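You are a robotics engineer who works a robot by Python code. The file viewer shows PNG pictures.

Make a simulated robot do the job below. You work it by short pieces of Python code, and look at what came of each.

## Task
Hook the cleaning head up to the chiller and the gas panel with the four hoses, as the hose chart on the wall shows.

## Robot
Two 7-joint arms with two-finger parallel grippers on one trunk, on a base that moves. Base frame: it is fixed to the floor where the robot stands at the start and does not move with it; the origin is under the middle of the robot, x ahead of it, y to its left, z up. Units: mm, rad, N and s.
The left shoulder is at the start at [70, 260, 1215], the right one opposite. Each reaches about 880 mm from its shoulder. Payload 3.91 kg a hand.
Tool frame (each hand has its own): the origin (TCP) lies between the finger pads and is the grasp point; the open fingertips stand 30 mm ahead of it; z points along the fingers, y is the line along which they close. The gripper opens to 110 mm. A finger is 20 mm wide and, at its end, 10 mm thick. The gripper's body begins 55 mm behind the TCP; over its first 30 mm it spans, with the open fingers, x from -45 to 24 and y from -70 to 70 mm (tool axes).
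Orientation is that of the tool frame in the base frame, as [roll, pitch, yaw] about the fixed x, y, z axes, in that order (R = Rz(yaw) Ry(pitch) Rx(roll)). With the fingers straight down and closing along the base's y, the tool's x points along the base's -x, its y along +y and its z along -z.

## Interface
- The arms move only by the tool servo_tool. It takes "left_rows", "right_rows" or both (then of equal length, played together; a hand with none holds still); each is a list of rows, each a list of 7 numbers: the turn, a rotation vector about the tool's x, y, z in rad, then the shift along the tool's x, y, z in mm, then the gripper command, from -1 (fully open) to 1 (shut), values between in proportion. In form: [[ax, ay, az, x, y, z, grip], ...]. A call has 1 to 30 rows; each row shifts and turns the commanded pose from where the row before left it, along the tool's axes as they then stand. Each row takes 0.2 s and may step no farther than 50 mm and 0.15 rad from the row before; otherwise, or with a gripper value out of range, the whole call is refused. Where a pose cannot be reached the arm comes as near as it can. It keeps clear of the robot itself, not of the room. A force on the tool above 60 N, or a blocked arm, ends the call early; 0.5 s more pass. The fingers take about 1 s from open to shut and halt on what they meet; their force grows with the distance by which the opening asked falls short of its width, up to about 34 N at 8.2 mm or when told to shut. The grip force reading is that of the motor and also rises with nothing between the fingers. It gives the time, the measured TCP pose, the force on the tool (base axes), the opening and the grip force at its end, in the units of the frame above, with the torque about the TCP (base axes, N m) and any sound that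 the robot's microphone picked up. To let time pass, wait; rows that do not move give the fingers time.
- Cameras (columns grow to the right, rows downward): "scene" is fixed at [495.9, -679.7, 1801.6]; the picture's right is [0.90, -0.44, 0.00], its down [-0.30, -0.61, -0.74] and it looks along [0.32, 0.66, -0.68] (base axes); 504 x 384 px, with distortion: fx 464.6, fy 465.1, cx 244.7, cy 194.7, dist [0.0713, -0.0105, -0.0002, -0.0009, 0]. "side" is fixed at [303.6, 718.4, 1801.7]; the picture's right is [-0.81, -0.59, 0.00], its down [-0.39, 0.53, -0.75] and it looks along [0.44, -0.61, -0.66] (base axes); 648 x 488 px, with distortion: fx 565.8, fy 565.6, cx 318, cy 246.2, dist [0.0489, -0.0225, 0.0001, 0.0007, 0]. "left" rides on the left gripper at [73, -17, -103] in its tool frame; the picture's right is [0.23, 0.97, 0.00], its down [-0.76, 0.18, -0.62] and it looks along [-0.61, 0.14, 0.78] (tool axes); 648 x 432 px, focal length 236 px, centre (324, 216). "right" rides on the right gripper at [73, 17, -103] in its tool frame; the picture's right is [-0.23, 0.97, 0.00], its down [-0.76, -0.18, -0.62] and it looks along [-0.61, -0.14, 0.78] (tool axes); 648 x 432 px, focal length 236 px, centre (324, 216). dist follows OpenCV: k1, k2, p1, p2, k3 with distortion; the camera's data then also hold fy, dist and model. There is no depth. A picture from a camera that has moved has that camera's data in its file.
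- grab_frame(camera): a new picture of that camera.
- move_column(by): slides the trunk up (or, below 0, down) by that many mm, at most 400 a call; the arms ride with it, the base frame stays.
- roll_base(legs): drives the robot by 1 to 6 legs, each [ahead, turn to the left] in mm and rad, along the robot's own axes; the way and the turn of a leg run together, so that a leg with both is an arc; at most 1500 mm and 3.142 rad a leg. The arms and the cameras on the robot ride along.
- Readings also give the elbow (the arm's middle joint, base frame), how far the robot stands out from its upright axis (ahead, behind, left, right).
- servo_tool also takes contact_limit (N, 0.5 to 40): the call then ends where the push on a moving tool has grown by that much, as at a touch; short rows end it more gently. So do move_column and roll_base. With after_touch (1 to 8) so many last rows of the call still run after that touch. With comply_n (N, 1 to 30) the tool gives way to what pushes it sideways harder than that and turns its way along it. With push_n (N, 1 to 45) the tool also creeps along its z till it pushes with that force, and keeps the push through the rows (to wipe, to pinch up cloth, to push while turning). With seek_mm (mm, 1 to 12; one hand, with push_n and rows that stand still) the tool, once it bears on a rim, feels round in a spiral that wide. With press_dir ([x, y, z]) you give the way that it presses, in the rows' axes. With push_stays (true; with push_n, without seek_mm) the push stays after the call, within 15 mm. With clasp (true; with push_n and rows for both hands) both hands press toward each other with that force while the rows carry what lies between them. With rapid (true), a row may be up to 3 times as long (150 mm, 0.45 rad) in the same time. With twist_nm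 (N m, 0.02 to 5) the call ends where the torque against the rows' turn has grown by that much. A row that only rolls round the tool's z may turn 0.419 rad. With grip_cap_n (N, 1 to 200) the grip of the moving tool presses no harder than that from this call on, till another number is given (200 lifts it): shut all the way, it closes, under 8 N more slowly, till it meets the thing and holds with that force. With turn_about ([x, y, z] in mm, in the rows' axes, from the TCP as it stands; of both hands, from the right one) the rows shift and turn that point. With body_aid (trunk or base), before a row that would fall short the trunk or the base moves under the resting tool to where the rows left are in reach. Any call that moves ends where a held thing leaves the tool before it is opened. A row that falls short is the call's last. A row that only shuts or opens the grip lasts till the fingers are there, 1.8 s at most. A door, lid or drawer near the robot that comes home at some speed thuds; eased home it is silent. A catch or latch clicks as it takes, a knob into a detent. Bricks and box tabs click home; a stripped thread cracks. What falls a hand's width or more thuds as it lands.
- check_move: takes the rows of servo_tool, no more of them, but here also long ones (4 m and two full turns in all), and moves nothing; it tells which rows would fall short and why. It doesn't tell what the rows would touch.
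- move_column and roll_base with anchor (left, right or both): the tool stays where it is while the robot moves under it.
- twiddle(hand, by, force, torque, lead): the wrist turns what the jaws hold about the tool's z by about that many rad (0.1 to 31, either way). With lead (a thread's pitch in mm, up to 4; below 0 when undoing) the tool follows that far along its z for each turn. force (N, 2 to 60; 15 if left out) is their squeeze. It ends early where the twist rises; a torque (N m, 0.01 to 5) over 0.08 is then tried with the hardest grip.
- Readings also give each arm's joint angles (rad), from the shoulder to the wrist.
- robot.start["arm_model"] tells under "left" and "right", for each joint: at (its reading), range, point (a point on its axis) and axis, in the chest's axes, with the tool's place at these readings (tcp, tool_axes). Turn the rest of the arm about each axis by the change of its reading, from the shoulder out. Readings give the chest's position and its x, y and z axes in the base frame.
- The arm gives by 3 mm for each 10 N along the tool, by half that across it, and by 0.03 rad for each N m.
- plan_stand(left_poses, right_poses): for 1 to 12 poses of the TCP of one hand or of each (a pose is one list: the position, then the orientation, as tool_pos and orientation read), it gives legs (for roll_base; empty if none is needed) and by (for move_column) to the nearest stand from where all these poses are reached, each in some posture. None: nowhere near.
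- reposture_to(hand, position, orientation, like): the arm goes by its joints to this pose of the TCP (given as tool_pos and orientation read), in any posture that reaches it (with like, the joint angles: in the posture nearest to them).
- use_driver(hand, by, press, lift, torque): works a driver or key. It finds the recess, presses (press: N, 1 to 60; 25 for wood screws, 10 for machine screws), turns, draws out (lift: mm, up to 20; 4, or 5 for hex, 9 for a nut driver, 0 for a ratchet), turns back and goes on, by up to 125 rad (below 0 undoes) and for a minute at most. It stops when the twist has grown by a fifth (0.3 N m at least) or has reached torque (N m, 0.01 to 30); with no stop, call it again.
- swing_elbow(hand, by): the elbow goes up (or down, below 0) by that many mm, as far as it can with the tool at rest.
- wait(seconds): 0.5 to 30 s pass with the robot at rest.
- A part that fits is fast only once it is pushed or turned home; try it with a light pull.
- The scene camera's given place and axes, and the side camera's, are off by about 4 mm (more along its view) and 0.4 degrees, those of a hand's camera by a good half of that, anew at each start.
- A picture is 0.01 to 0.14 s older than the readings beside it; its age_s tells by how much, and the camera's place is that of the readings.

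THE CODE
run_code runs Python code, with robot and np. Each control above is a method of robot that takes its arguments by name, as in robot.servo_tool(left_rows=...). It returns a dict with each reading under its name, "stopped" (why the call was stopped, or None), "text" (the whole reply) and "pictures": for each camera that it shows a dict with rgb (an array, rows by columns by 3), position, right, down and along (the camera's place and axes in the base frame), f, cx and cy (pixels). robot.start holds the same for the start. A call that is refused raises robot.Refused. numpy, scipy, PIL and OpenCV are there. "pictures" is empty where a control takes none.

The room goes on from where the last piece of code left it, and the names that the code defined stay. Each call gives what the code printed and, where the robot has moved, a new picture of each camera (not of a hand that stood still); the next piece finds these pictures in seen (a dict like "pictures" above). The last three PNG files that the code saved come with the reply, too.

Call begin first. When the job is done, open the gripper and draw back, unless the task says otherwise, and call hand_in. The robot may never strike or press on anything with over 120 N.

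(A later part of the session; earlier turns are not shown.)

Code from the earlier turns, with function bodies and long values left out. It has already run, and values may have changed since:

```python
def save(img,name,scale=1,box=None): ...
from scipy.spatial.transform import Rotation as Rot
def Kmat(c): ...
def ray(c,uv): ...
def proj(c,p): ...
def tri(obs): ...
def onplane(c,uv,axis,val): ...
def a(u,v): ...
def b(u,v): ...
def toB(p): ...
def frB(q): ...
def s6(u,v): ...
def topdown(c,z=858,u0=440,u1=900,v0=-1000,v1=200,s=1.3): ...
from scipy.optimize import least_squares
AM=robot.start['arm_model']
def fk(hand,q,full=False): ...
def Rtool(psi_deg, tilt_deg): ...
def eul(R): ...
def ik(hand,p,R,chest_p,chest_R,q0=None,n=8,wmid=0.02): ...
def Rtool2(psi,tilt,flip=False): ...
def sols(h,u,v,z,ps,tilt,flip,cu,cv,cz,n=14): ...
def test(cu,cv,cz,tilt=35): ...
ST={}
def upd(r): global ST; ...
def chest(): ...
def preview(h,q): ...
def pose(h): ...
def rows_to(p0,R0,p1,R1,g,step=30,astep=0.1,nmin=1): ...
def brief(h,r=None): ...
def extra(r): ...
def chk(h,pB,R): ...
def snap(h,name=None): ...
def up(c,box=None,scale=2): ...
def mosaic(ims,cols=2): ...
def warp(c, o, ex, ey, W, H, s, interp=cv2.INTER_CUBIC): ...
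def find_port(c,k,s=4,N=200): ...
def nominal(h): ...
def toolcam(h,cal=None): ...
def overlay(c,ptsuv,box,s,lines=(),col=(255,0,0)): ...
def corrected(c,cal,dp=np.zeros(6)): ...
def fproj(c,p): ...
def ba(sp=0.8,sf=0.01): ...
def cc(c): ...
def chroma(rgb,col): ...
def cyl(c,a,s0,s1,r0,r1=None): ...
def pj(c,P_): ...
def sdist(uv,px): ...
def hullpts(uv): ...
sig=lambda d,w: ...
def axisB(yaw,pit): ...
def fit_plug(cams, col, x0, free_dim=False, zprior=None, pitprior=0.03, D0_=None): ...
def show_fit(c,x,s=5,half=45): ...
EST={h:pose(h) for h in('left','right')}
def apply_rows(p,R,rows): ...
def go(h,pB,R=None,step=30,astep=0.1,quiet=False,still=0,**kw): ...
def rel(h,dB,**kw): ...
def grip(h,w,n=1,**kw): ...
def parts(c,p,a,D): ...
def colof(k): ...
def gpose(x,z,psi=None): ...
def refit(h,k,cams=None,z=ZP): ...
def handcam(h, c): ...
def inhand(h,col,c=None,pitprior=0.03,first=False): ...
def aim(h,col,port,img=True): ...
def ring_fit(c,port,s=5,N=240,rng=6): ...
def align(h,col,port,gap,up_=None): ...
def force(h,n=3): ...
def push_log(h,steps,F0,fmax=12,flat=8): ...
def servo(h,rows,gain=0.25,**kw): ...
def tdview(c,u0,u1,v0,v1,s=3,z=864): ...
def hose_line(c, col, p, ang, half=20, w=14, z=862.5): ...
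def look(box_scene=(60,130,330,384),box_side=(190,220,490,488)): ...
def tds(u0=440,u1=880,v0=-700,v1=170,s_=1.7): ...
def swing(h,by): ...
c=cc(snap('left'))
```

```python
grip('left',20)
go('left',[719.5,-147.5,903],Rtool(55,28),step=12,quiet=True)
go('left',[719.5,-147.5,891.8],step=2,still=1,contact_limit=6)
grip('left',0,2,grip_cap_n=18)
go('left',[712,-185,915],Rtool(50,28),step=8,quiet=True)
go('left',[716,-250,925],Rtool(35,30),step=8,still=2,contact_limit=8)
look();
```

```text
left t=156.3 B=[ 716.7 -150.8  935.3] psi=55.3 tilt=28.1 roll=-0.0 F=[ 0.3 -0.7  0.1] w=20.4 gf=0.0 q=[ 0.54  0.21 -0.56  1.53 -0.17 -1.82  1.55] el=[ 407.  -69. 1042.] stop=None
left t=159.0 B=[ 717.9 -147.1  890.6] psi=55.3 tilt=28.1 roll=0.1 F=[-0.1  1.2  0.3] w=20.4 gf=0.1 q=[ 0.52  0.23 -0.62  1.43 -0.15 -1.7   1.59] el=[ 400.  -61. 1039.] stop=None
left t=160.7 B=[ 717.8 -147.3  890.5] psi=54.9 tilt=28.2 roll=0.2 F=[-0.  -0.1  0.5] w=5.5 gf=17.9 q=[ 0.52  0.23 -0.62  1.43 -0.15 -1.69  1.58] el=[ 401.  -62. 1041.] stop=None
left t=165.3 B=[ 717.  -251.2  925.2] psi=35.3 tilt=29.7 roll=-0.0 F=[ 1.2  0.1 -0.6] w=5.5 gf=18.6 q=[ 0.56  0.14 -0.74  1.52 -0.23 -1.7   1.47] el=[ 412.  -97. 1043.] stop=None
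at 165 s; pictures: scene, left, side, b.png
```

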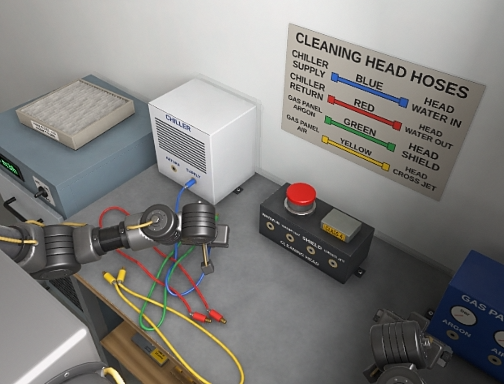

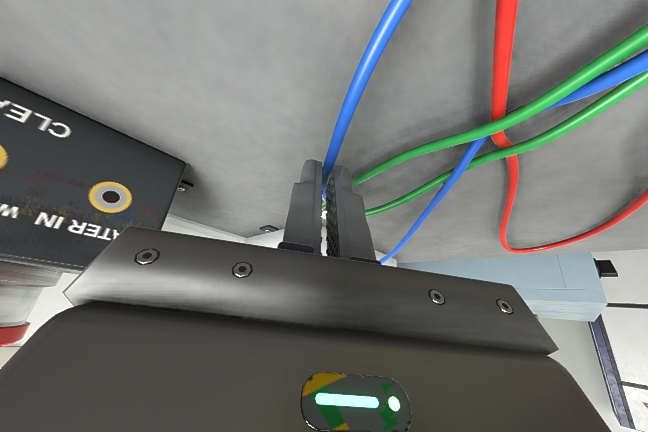

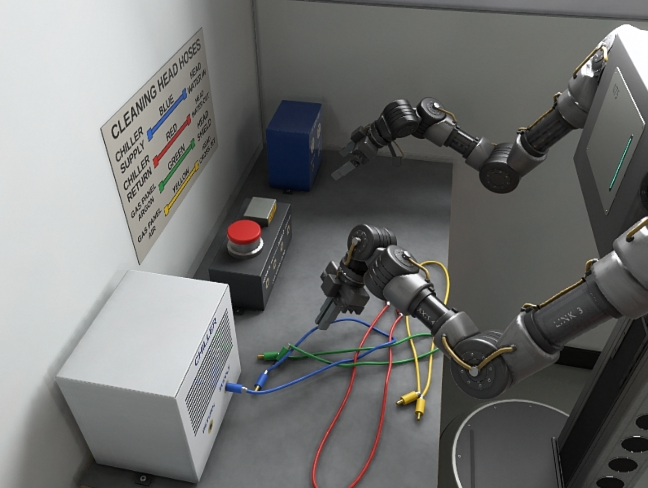

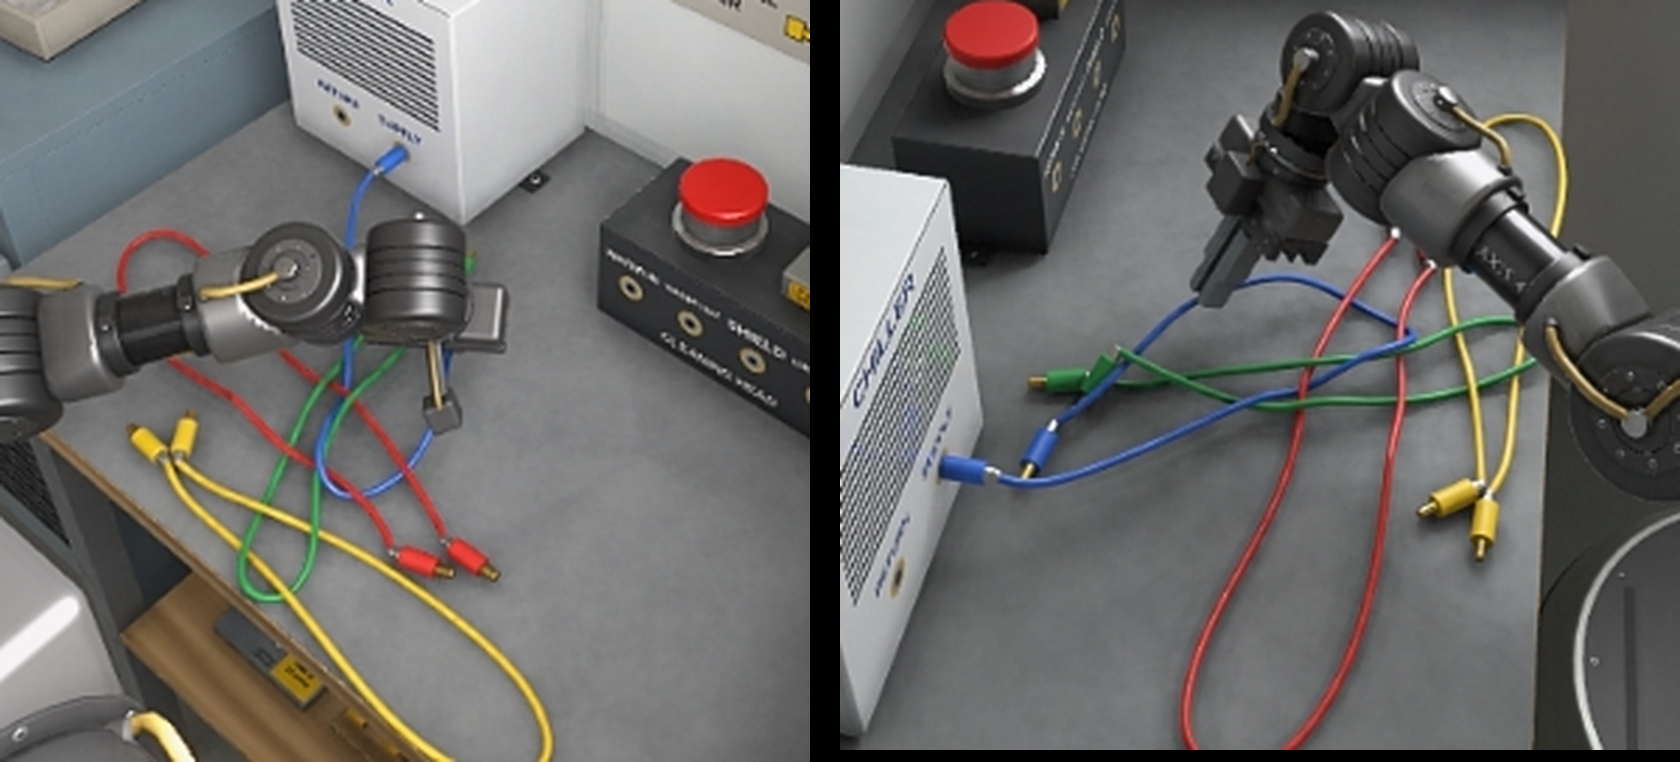

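```python
go('left',[730,-280,897],Rtool(50,30),step=8,still=1,contact_limit=8)
s1,d1=look()
go('left',[735,-370,897],Rtool(55,30),step=8,still=2,contact_limit=8)
s2,d2=look()
up(d1,(215,280,435,440),4).save('a.png')
```

```text
left t=167.5 B=[ 730.8 -280.   896.9] psi=49.7 tilt=29.9 roll=-0.4 F=[ 0.1  0.9 -0.3] w=5.5 gf=18.7 q=[ 0.66  0.04 -0.87  1.25 -0.09 -1.69  1.69] el=[ 441. -139. 1060.] stop=None
left t=171.8 B=[ 735.  -368.7  897.4] psi=54.8 tilt=30.1 roll=-0.2 F=[ 0.7  1.2 -0.9] w=5.5 gf=17.6 q=[ 0.77 -0.19 -0.96  0.92  0.   -1.66  1.78] el=[ 461. -230. 1099.] stop=None
at 172 s; pictures: scene, left, side, b.png, a.png
```

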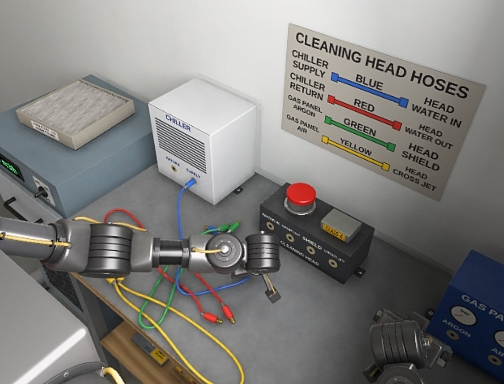

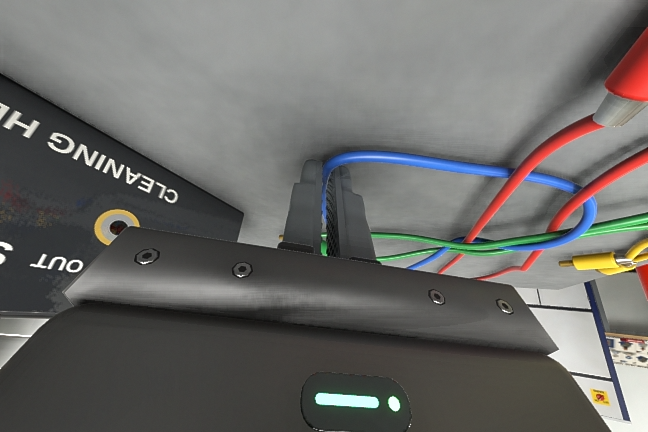

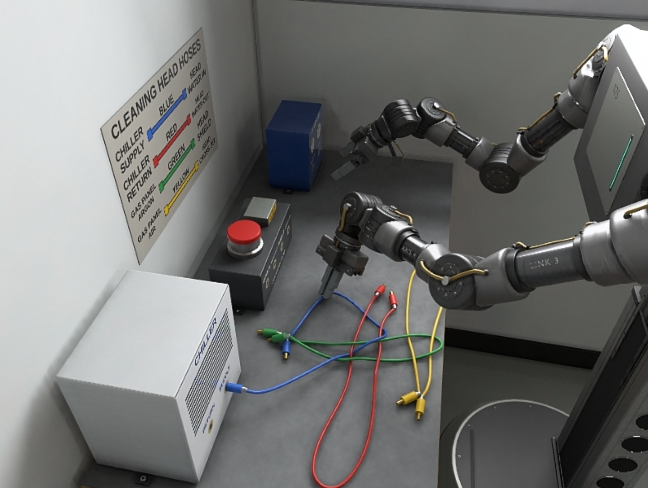

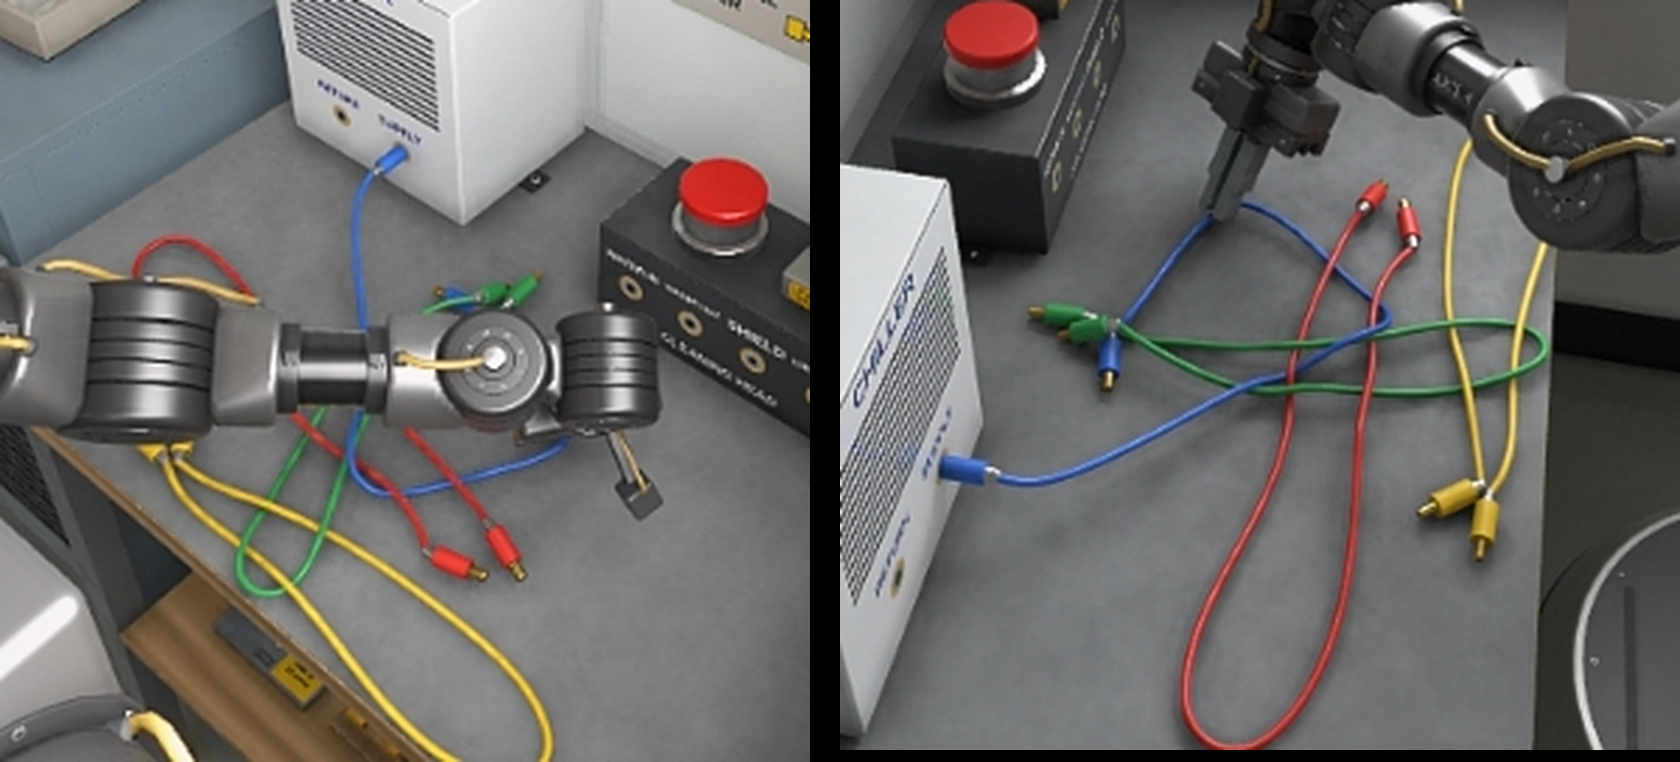

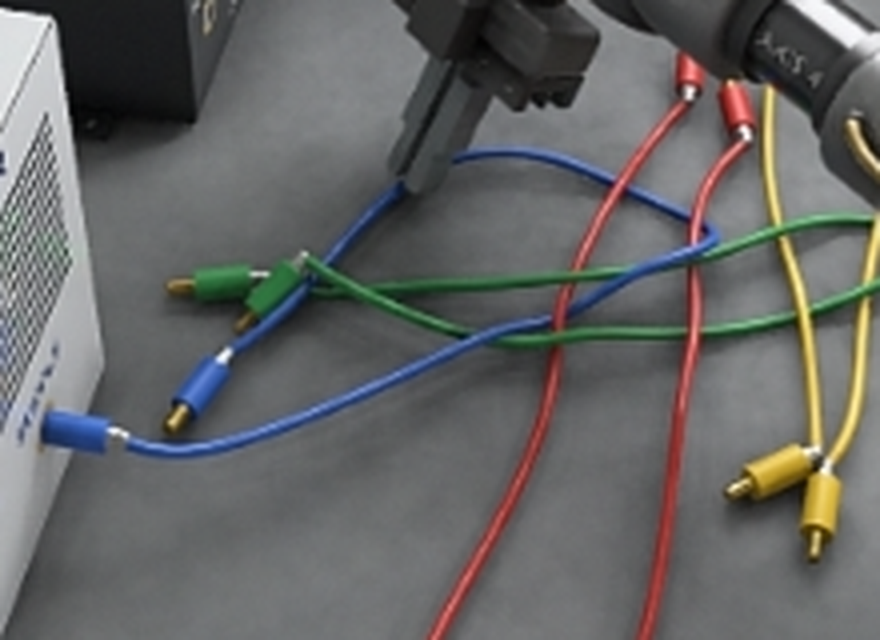

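```python
go('left',[735,-370,893],step=2,quiet=True,contact_limit=5)
grip('left',22)
rel('left',[0,0,60],step=12,quiet=True)
grip('left',100)
go('left',[770,-225,955],Rtool(10,30),still=2);c=cc(snap('left','La'))
go('left',[660,-215,955],Rtool(10,30),still=2);c2=cc(snap('left','Lb'))
up(c,(100,0,550,230),3).save('a.png');up(c2,(50,0,600,230),2.6).save('b.png');tds();
```

```text
left t=173.7 B=[ 734.3 -372.1  893. ] psi=54.8 tilt=30.1 roll=-0.2 F=[-0.2  1.3 -0.2] w=22.1 gf=0.0 q=[ 0.77 -0.2  -0.97  0.9   0.   -1.65  1.78] el=[ 460. -228. 1099.] stop=None
left t=176.5 B=[ 735.4 -369.7  954.1] psi=54.8 tilt=30.1 roll=-0.1 F=[-0.4 -0.5  0.2] w=100.2 gf=0.0 q=[ 0.79 -0.17 -0.92  1.08 -0.   -1.82  1.74] el=[ 470. -219. 1102.] stop=None
left t=178.8 B=[ 770.1 -224.5  956.6] psi=9.6 tilt=29.8 roll=-0.0 F=[-0.3 -0.3 -0.2] w=100.2 gf=0.1 q=[ 0.56  0.1  -0.37  1.48 -0.57 -1.5   1.07] el=[ 417. -106. 1049.] stop=None
left t=180.2 B=[ 660.1 -213.1  957.1] psi=9.7 tilt=29.8 roll=-0.0 F=[ 0.3 -0.6  0.1] w=100.2 gf=0.1 q=[ 0.26  0.08 -0.26  1.91 -0.6  -1.69  1.  ] el=[ 324. -113.  994.] stop=None
at 180 s; pictures: scene, left, side, a.png, b.png, c.png
```

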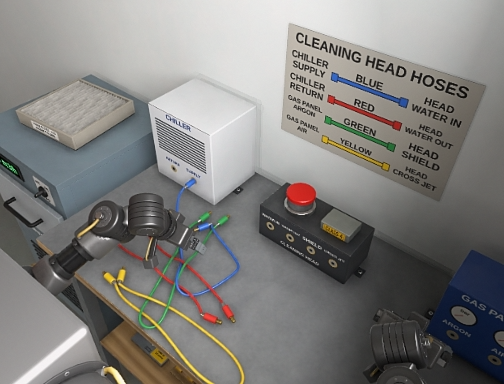

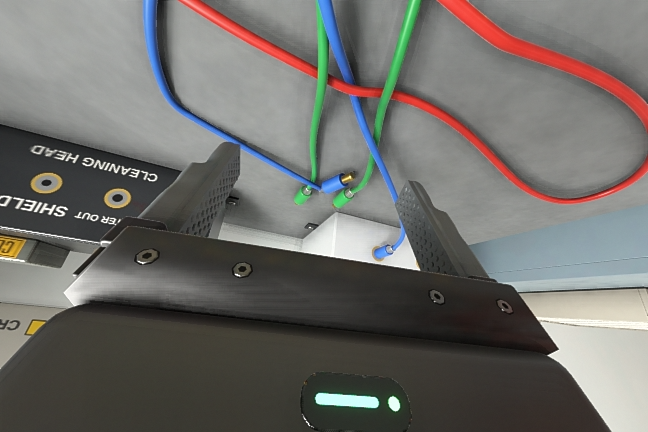

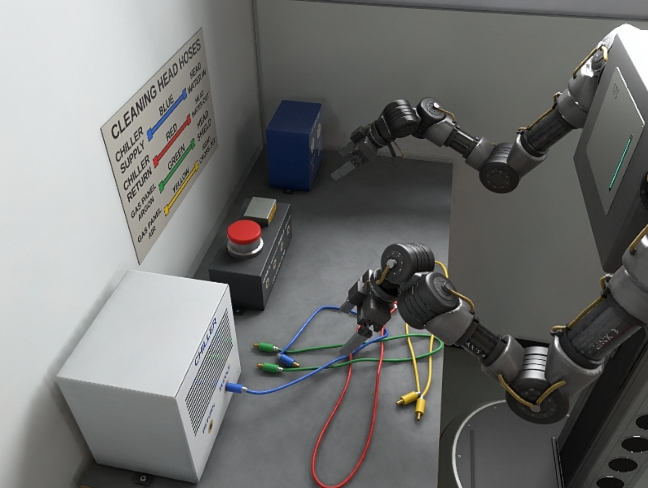

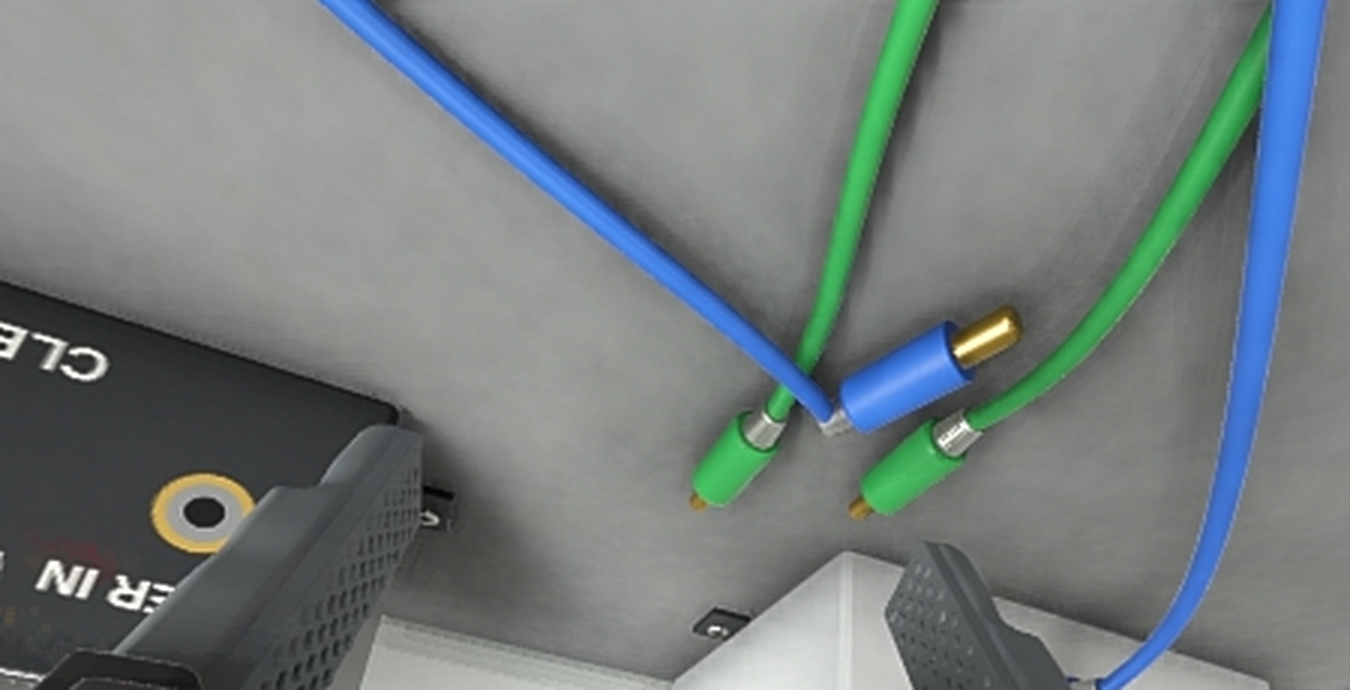

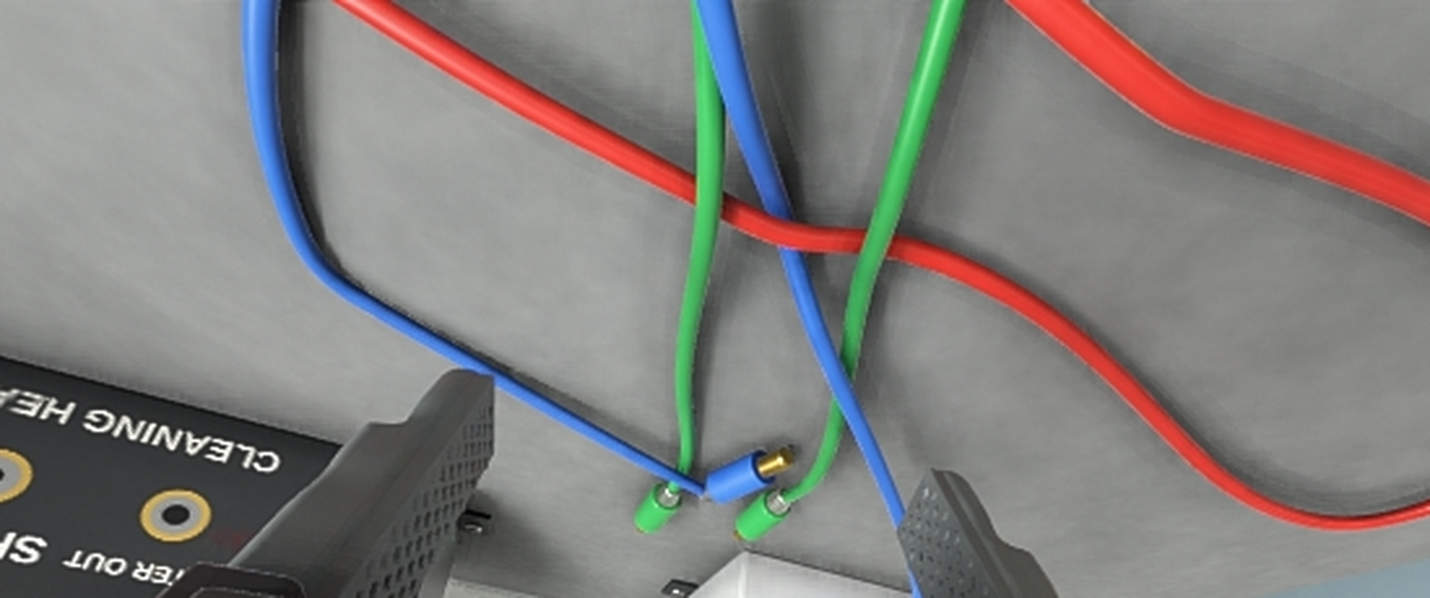

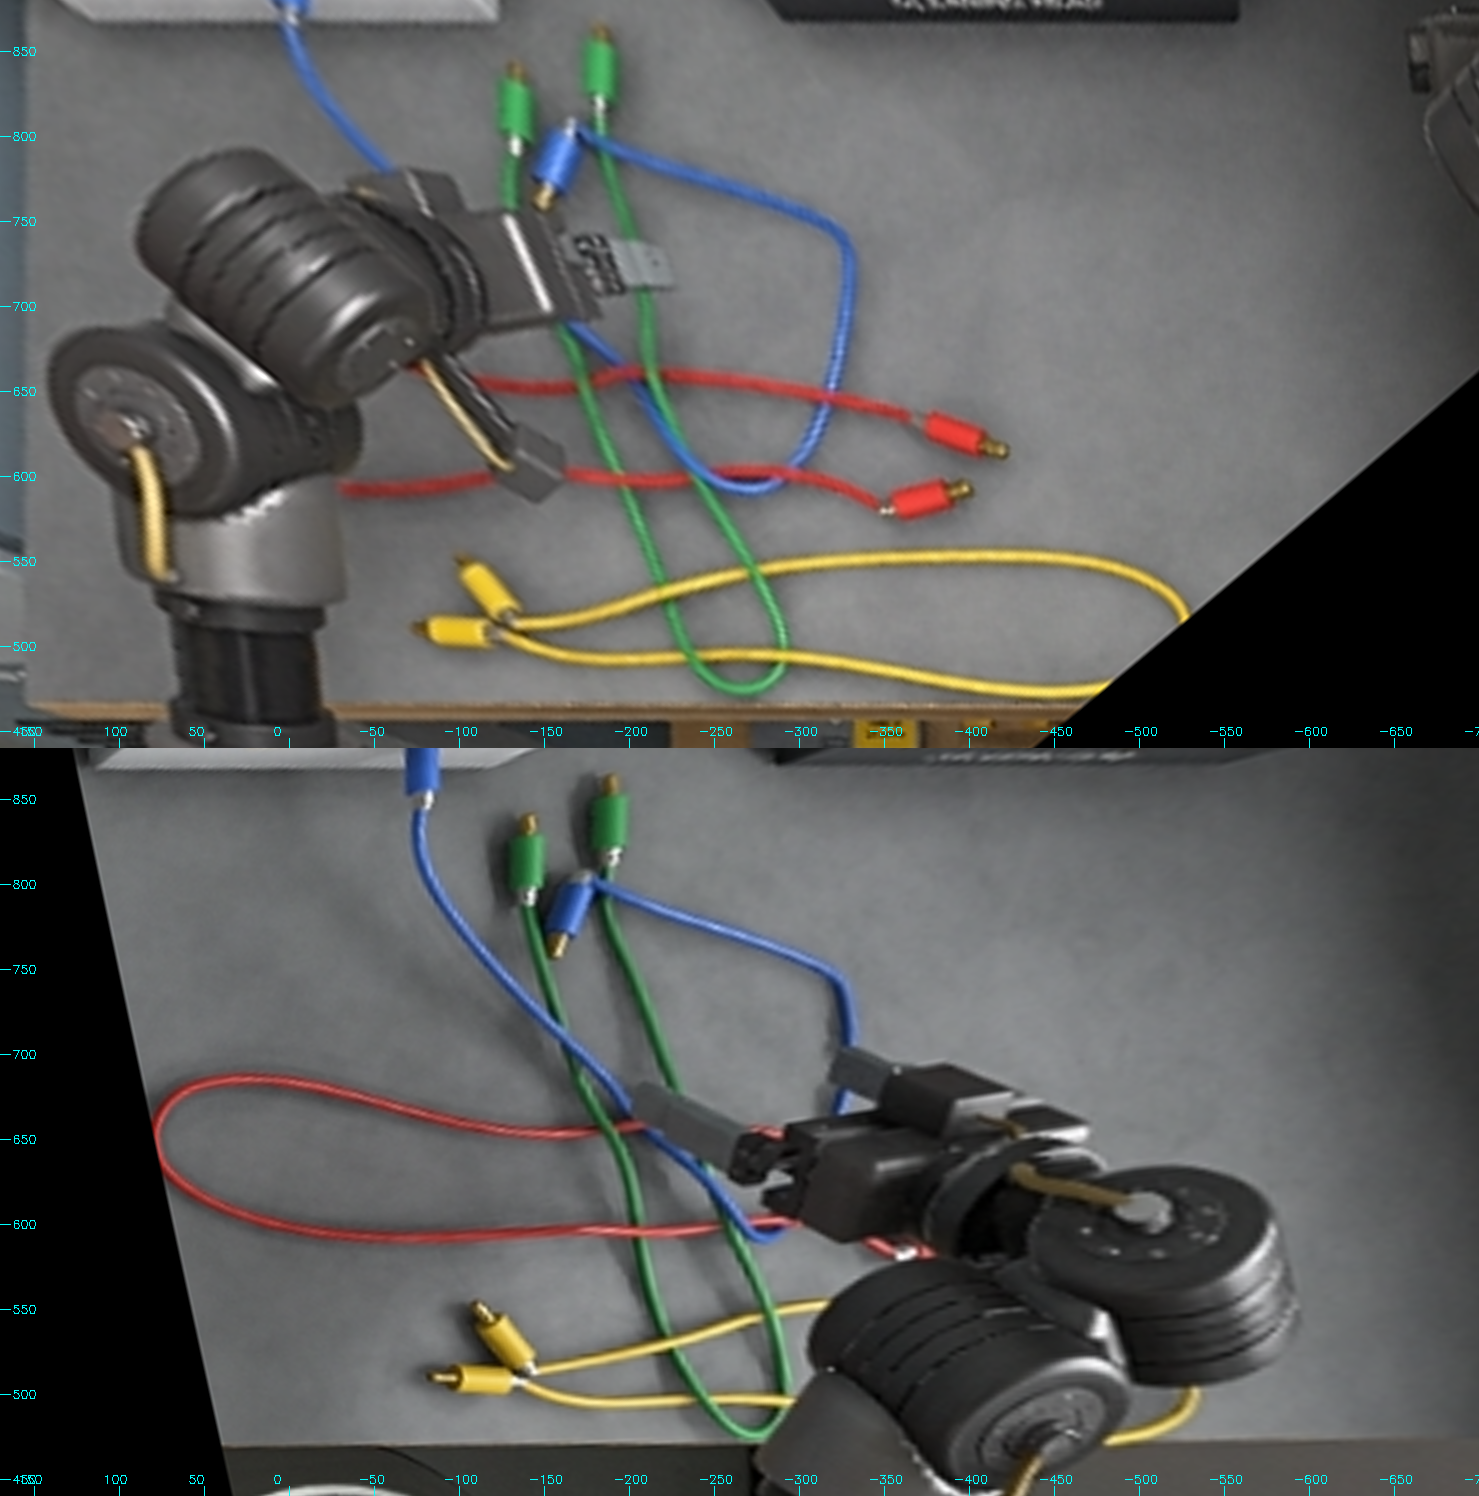

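```python
go('left',[720,-60,1030],Rtool(0,48))
def iks(h,p,ps,t,n=6):
    cp,cR=chest();seen_=[]
    o=ik(h,frB(p),Rtool(ps,t),cp,cR,q0=ST[h+'_joint angles'],n=n,wmid=0.05)
    for e,mg,q in o:
        if e<0.01 and all(np.abs(q-s).max()>0.4 for s in seen_):
            seen_.append(q);print(h,p,ps,t,round(mg,2),np.round(q,2),np.round(toB(cp+cR@fk(h,q,True)[2][3])))
    if not seen_: print(h,p,ps,t,'none',round(o[0][0],2))
for p,ps,t in [([765,-270,892],72,33),([765,-270,892],72,45),([755,-300,892],72,40),([750,-380,900],50,35),([690,-470,900],25,35),([560,-500,905],0,35),([560,-500,905],20,35)]: iks('right',p,ps,t)
```

```text
left t=182.0 B=[ 716.6  -58.9 1028.5] psi=0.0 tilt=47.8 roll=-0.2 F=[ 0.2  0.9 -0.5] w=100.2 gf=0.0 q=[ 0.4  -0.2   0.66  1.93 -0.95 -1.42  0.26] el=[ 363. -188. 1020.] stop=None
right [765, -270, 892] 72 33 0.14 [ 1.2  -0.26 -1.93  0.46 -0.6   0.29  1.23] [ 531. -524. 1213.]
right [765, -270, 892] 72 45 0.29 [ 1.07 -0.12 -1.52  0.6  -0.57  0.13  0.89] [ 529. -575. 1174.]
right [755, -300, 892] 72 40 0.37 [ 1.06 -0.03 -1.41  0.75 -0.71 -0.03  0.85] [ 533. -608. 1169.]
right [750, -380, 900] 50 35 0.59 [ 0.95  0.19 -1.26  1.18 -0.76 -0.5   1.18] [ 516. -694. 1141.]
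right [690, -470, 900] 25 35 0.67 [ 0.67  0.38 -1.01  1.63 -0.79 -0.99  1.46] [ 441. -767. 1078.]
right [560, -500, 905] 0 35 0.44 [ 0.45  0.47 -1.22  2.06 -0.13 -1.57  1.41] [ 367. -798. 1040.]
right [560, -500, 905] 0 35 0.18 [ 1.42 -0.05 -2.38  2.01 -1.28 -0.98 -2.46] [ 571. -608. 1273.]
right [560, -500, 905] 20 35 0.44 [ 0.16  0.37 -0.67  2.08 -0.66 -1.34  1.13] [ 285. -774. 1000.]
at 182 s; pictures: scene, left, side
```

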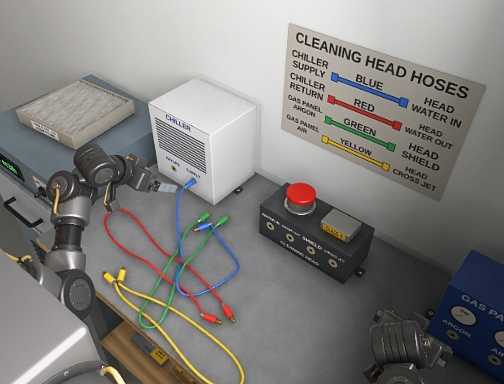

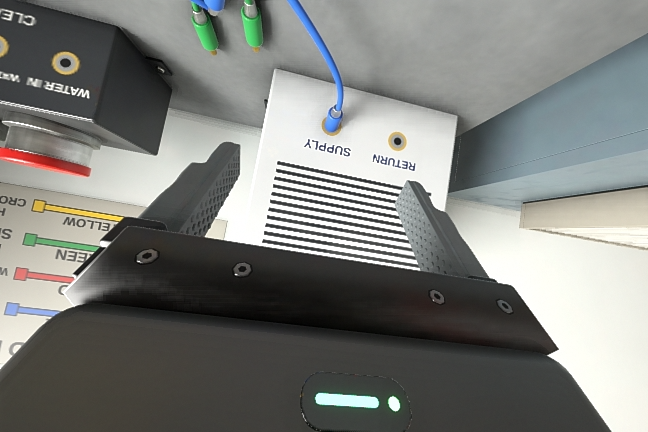

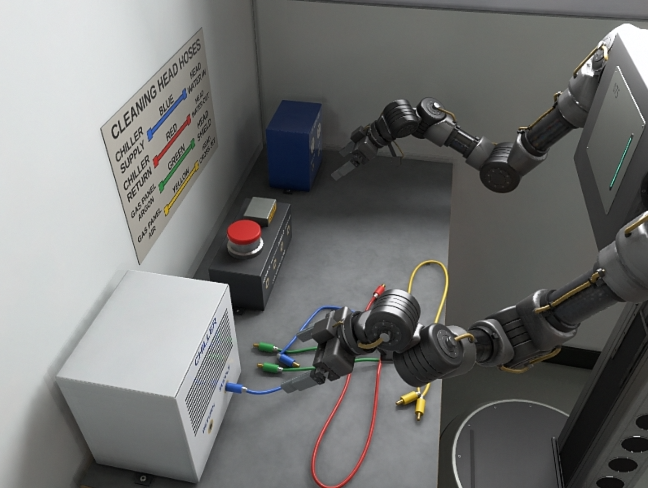

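```python
def repost(h,pB,R,seed,maxdev=60):
    cp,cR=chest();e,mg,q=ik(h,frB(pB),R,cp,cR,q0=seed,n=1,wmid=0.01)[0]
    assert e<0.01,e
    q0=np.array(ST[h+'_joint angles']);p0=toB(pose(h)[0]);dev=0;low=0
    for s in np.linspace(0,1,11):
        t=toB(cp+cR@fk(h,q0+(q-q0)*s)[0]);d=t-(p0+(np.array(pB)-p0)*s);dev=max(dev,np.linalg.norm(d));low=min(low,t[2]-min(p0[2],pB[2]))
    print('repost q',np.round(q,2),'dev',round(dev),'low',round(low))
    assert dev<maxdev
    r=upd(robot.reposture_to(hand=h,position=frB(pB).tolist(),orientation=eul(R),like=q.tolist()));extra(r)
    pm,Rm=pose(h);EST[h]=((frB(pB)+pm)/2,R) if np.linalg.norm(frB(pB)-pm)<4 else (pm,Rm);brief(h)
repost('left',[730,-10,1040],Rtool(0,50),[0.6,0.6,-0.4,1.8,-0.9,-1.0,1.2])
grip('right',22)
go('right',[750,-520,970],Rtool(20,42))
go('right',[755,-300,935],Rtool(70,42),still=2)
c=cc(snap('right'));tdview(c,660,860,-360,-120,4).save('a.png')
q,an=hose_line(c,'blue',[768,-262],73,half=14,w=14,z=863)
```

```text
repost q [ 0.54  0.89 -0.53  1.88 -0.81 -0.86  1.57] dev 108 low 0
Traceback (most recent call last):
  File "code43", line 12, in <module>
    repost('left',[730,-10,1040],Rtool(0,50),[0.6,0.6,-0.4,1.8,-0.9,-1.0,1.2])
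    ~~~~~~^^^^^^^^^^^^^^^^^^^^^^^^^^^^^^^^^^^^^^^^^^^^^^^^^^^^^^^^^^^^^^^^^^^^
  File "code43", line 9, in repost
    assert dev<maxdev
           ^^^^^^^^^^
AssertionError
at 182 s; pictures: none, as the robot has not moved
```

```python
def ik_elbow(h,pB,R,q0,elv):
    # IK with the elbow's bench v as extra aim
    cp,cR=chest();pl=cR.T@(frB(pB)-cp);Rl=cR.T@R;rg=np.array(AM[h]['range'])
    def res(q):
        t,Rt,J=fk(h,q,True)
        return np.r_[(t-pl)/100,Rot.from_matrix(Rl.T@Rt).as_rotvec()*2,(toB(cp+cR@J[3])[1]-elv)/1000]
    r=least_squares(res,np.clip(q0,rg[:,0]+.06,rg[:,1]-.06),bounds=(rg[:,0]+.05,rg[:,1]-.05));return np.linalg.norm(r.fun[:6]),r.x
def elbow_to(h,elv,stepv=70):
    pB=toB(EST[h][0]);R=EST[h][1];v0=toB(ST[h+'_elbow'])[1];n=int(np.ceil(abs(elv-v0)/stepv))
    for i in range(n):
        e,q=ik_elbow(h,pB,R,np.array(ST[h+'_joint angles']),v0+(elv-v0)*(i+1)/n)
        if e>0.01: print('elbow_to: stop',e);break
        r=upd(robot.reposture_to(hand=h,position=frB(pB).tolist(),orientation=eul(R),like=q.tolist()));extra(r)
        EST[h]=(frB(pB),R)
    brief(h)
elbow_to('left',0)
go('left',[730,-10,1040],Rtool(0,50))
grip('right',22)
go('right',[750,-520,970],Rtool(20,42))
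go('right',[755,-300,935],Rtool(70,42),still=2)
c=cc(snap('right'));tdview(c,660,860,-360,-120,4).save('a.png')
q,an=hose_line(c,'blue',[768,-262],73,half=14,w=14,z=863)
```

```text
left t=185.4 B=[ 720.1  -60.7 1028.8] psi=-0.1 tilt=47.8 roll=-0.1 F=[-0.4  0.8  0.3] w=100.2 gf=0.1 q=[ 0.4   0.51 -0.1   1.91 -1.16 -1.1   1.44] el=[ 348.   51. 1056.] stop=None
left t=186.3 B=[ 730.5  -10.1 1040.3] psi=-0.2 tilt=50.0 roll=-0.1 F=[0.2 0.2 0.5] w=100.2 gf=0.2 q=[ 0.38  0.59 -0.04  1.86 -1.07 -0.98  1.32] el=[ 338.   76. 1068.] stop=None
right t=187.5 B=[ 768.  -757.5  989.5] psi=0.2 tilt=45.0 roll=0.5 F=[-0.6  0.5 -0.7] w=21.4 gf=0.1 q=[ 0.37  0.24  0.26  1.67 -0.89 -1.17  0.72] el=[ 363. -748. 1019.] stop=None
right t=189.8 B=[ 749.5 -517.4  969.5] psi=20.1 tilt=42.1 roll=0.2 F=[ 0.   0.1 -0.5] w=21.4 gf=0.2 q=[ 0.38  0.06 -0.18  1.69 -0.73 -1.24  0.64] el=[ 372. -667. 1009.] stop=None
right t=192.4 B=[ 749.5 -297.2  937.1] psi=70.4 tilt=42.2 roll=0.0 F=[ 0.5 -0.   0.6] w=21.4 gf=0.0 q=[ 0.74 -0.17 -0.34  0.9  -0.97 -0.8   0.18] el=[ 475. -577. 1095.] stop=None
hose [ 770.426 -262.742  863.   ] 72.1 rows 1.0 width 6.8
at 192 s; pictures: scene, right, left, side, a.png
```

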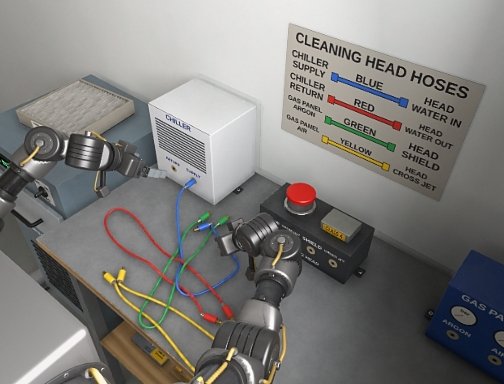

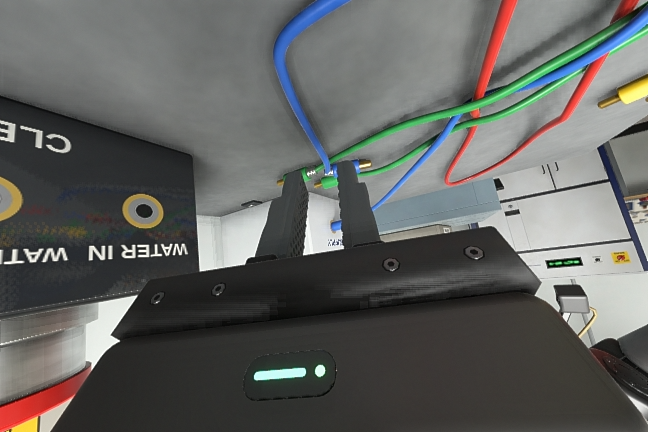

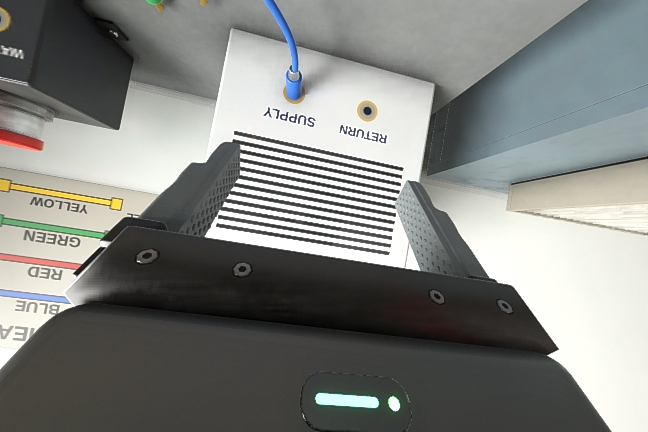

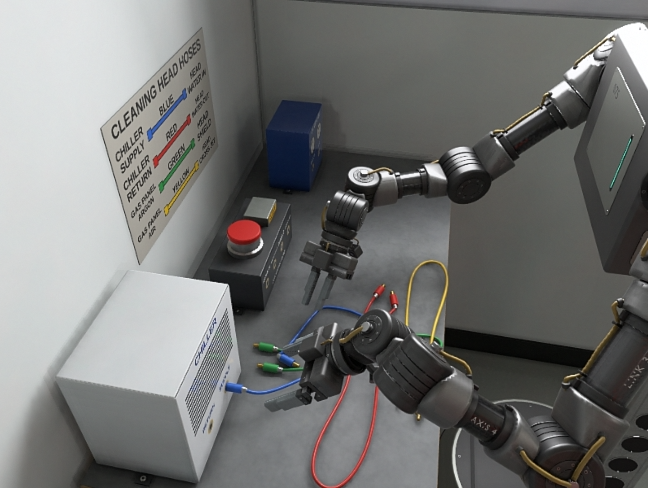

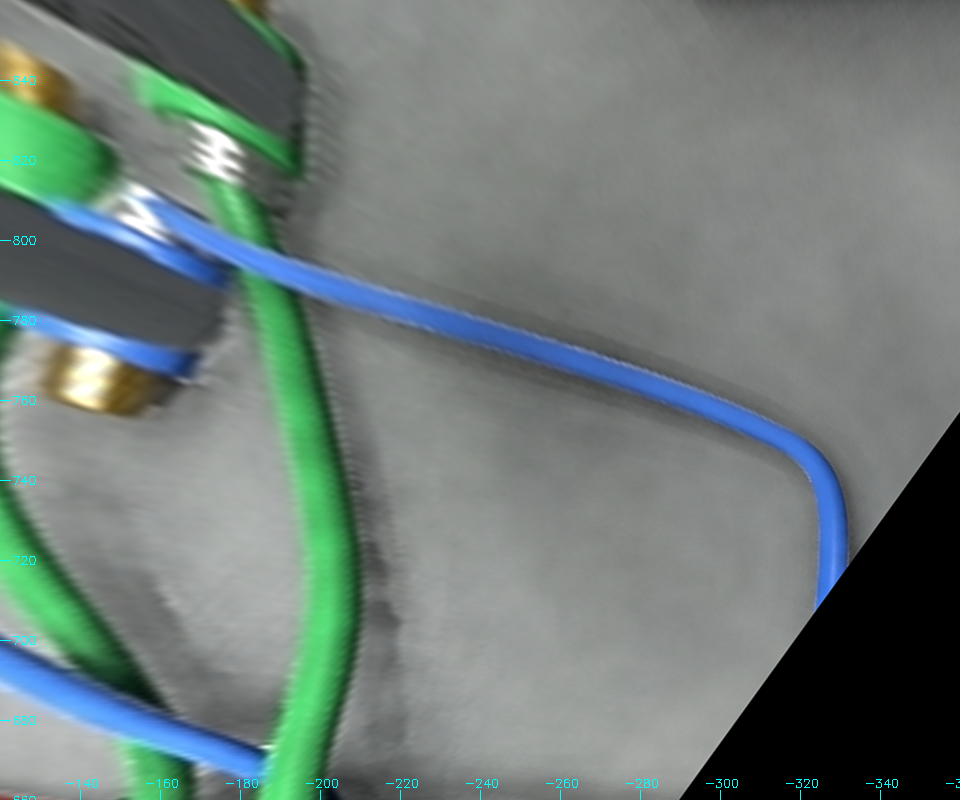

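```python
go('right',[768,-269,915],Rtool(72,38),step=12,still=1)
go('right',[768,-269,898],step=6,still=1,quiet=True)
go('right',[768,-269,890.5],step=1.5,still=1,contact_limit=5)
grip('right',0,2,grip_cap_n=18)
go('right',[765,-275,945],Rtool(70,42),step=8,still=1)
s1,d1=look()
go('right',[735,-385,935],Rtool(40,40),step=10,astep=0.06,still=1)
go('right',[700,-450,900],Rtool(15,36),step=10,astep=0.06,still=2,contact_limit=8)
look((100,170,370,384),(220,220,490,460));up(d1,(215,280,435,440),4).save('a.png')
```

```text
right t=193.8 B=[ 770.8 -269.2  915.5] psi=71.8 tilt=37.9 roll=0.2 F=[ 0.7  0.9 -0.2] w=21.4 gf=0.1 q=[ 0.91 -0.26 -0.39  0.49 -0.8  -0.69 -0.01] el=[ 504. -544. 1146.] stop=None
right t=196.1 B=[ 770.8 -269.2  889.6] psi=71.8 tilt=37.9 roll=0.2 F=[ 0.5  0.8 -0.4] w=21.4 gf=0.1 q=[ 0.95 -0.29 -0.36  0.3  -0.71 -0.59 -0.15] el=[ 507. -532. 1165.] stop=None
right t=197.8 B=[ 770.1 -270.7  889.6] psi=71.7 tilt=37.9 roll=0.1 F=[0.2 0.7 0.3] w=5.3 gf=17.5 q=[ 0.94 -0.29 -0.37  0.3  -0.71 -0.6  -0.14] el=[ 507. -533. 1162.] stop=None
right t=199.7 B=[ 767.4 -275.7  945.3] psi=70.0 tilt=42.0 roll=-0.2 F=[-0.2  0.4 -1.3] w=5.3 gf=17.4 q=[ 0.82 -0.21 -0.37  0.76 -0.91 -0.75  0.14] el=[ 492. -562. 1120.] stop=None
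right t=202.6 B=[ 735.5 -385.7  935.1] psi=40.2 tilt=40.2 roll=0.4 F=[ 0.8 -0.2  1.1] w=5.3 gf=17.6 q=[ 0.46 -0.05 -0.37  1.44 -0.72 -1.09  0.48] el=[ 396. -621. 1022.] stop=None
right t=206.3 B=[ 701.1 -451.4  898.7] psi=15.0 tilt=36.1 roll=-0.2 F=[ 0.9 -0.3 -0.7] w=5.3 gf=17.4 q=[ 0.37  0.13 -0.67  1.62 -0.18 -1.26  0.64] el=[ 361. -681. 1005.] stop=None
at 206 s; pictures: scene, right, side, b.png, a.png
```

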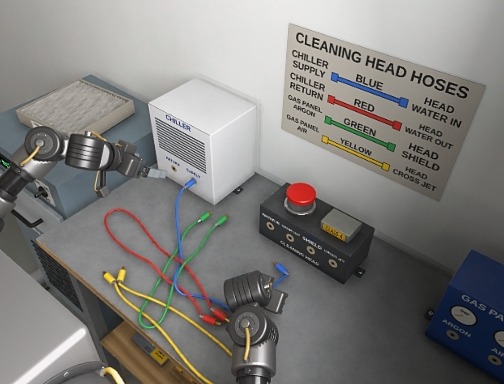

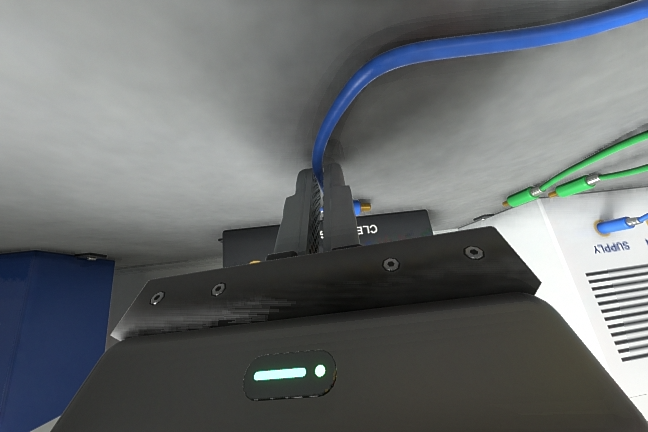

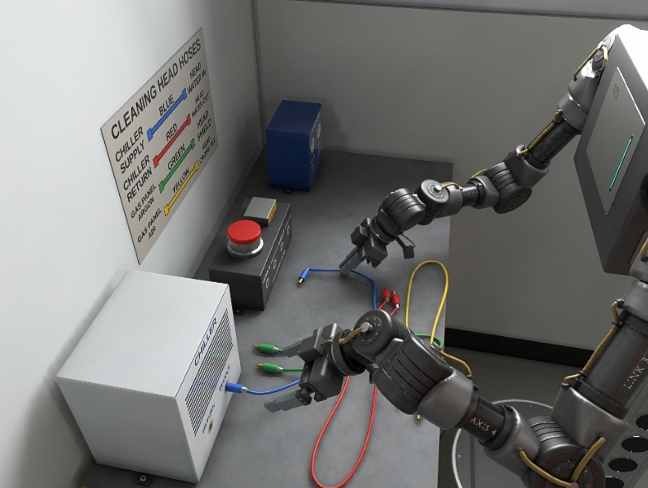

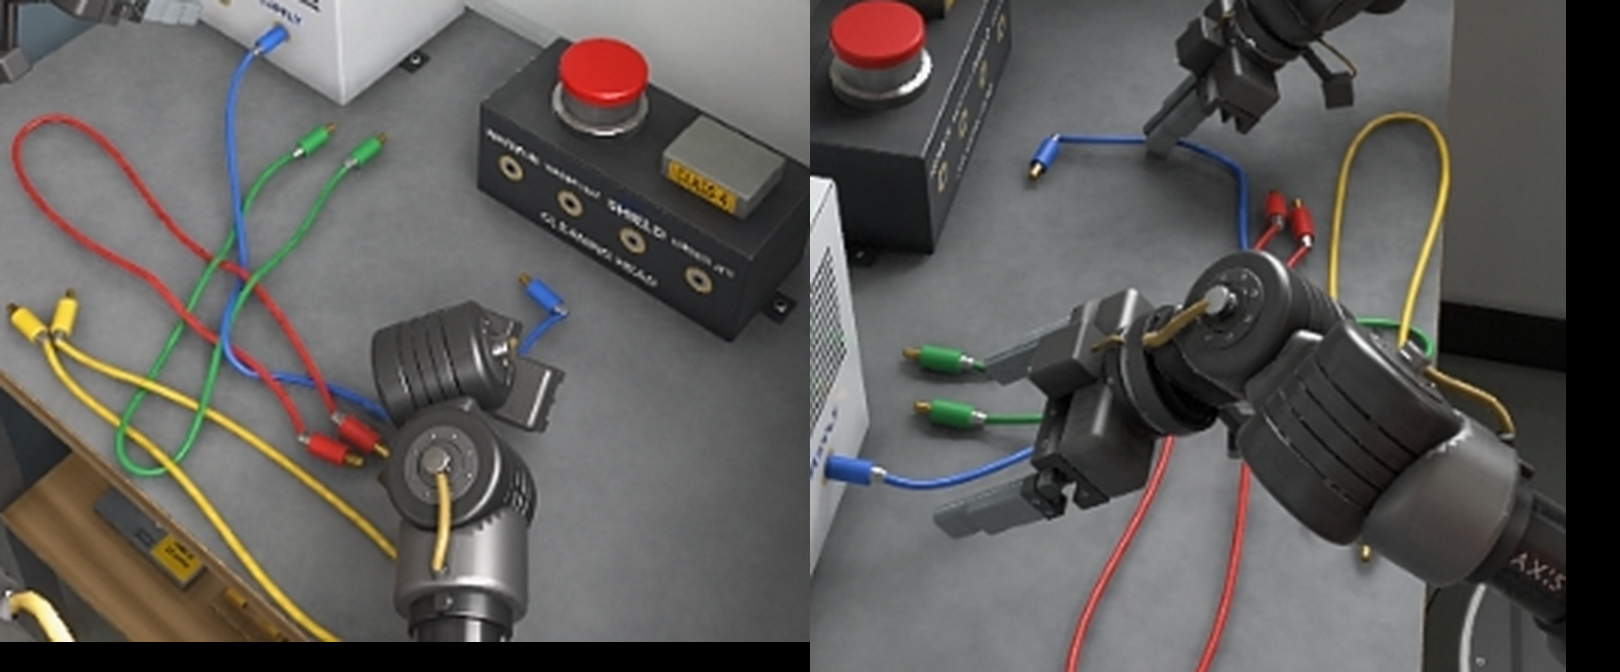

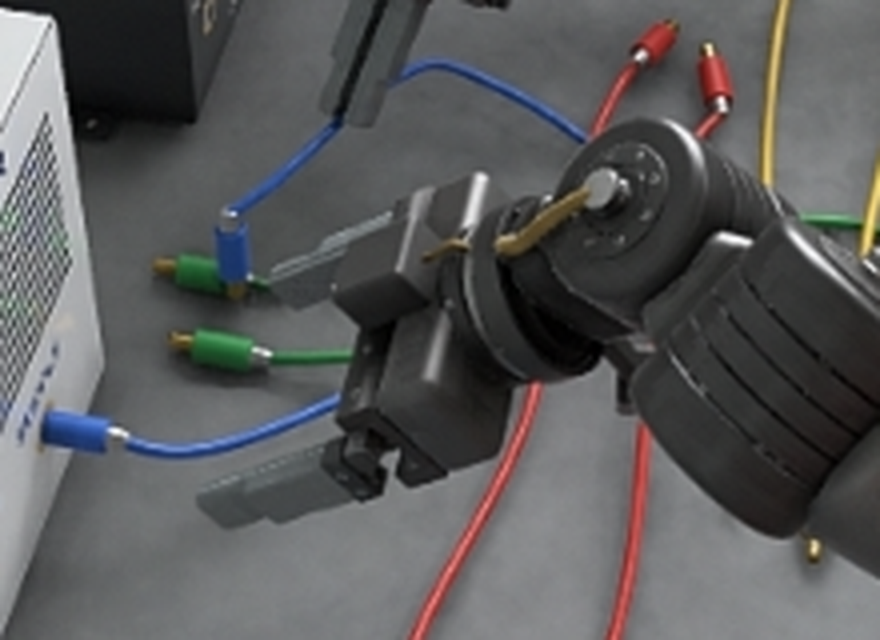

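```python
go('right',[665,-520,897],Rtool(-35,36),step=10,astep=0.06,still=1,contact_limit=8)
go('right',[665,-520,892],step=2,contact_limit=5,quiet=True)
grip('right',22)
rel('right',[0,0,70],step=15,quiet=True)
grip('right',70)
go('right',[630,-430,960],Rtool(75,30),astep=0.09,still=2)
c=cc(snap('right'));tdview(c,500,740,-470,-180,4).save('a.png');tds();
```

```text
right t=210.1 B=[ 665.2 -518.7  897.3] psi=-35.1 tilt=36.2 roll=0.2 F=[-0.6  1.8 -0.7] w=5.3 gf=17.8 q=[ 0.65  0.27 -1.32  1.62  0.49 -1.74  1.33] el=[ 434. -726. 1057.] stop=None
right t=211.9 B=[ 663.6 -519.9  891.3] psi=-35.1 tilt=36.2 roll=0.1 F=[-0.1  0.6 -0.7] w=22.2 gf=0.1 q=[ 0.64  0.28 -1.32  1.62  0.49 -1.74  1.34] el=[ 434. -726. 1058.] stop=None
right t=214.4 B=[ 665.8 -519.5  960.7] psi=-35.1 tilt=36.2 roll=0.1 F=[-0.2  0.1  0. ] w=70.0 gf=0.1 q=[ 0.72  0.3  -1.29  1.78  0.47 -1.91  1.31] el=[ 455. -736. 1081.] stop=None
right t=221.0 B=[ 630.7 -431.2  959.3] psi=72.6 tilt=30.3 roll=-0.2 F=[0.3 0.1 0.3] w=70.0 gf=0.0 q=[ 0.38 -0.15 -0.49  1.7   1.28 -1.98 -1.9 ] el=[ 366. -583. 1015.] stop=None
at 221 s; pictures: scene, right, side, a.png, c.png
```

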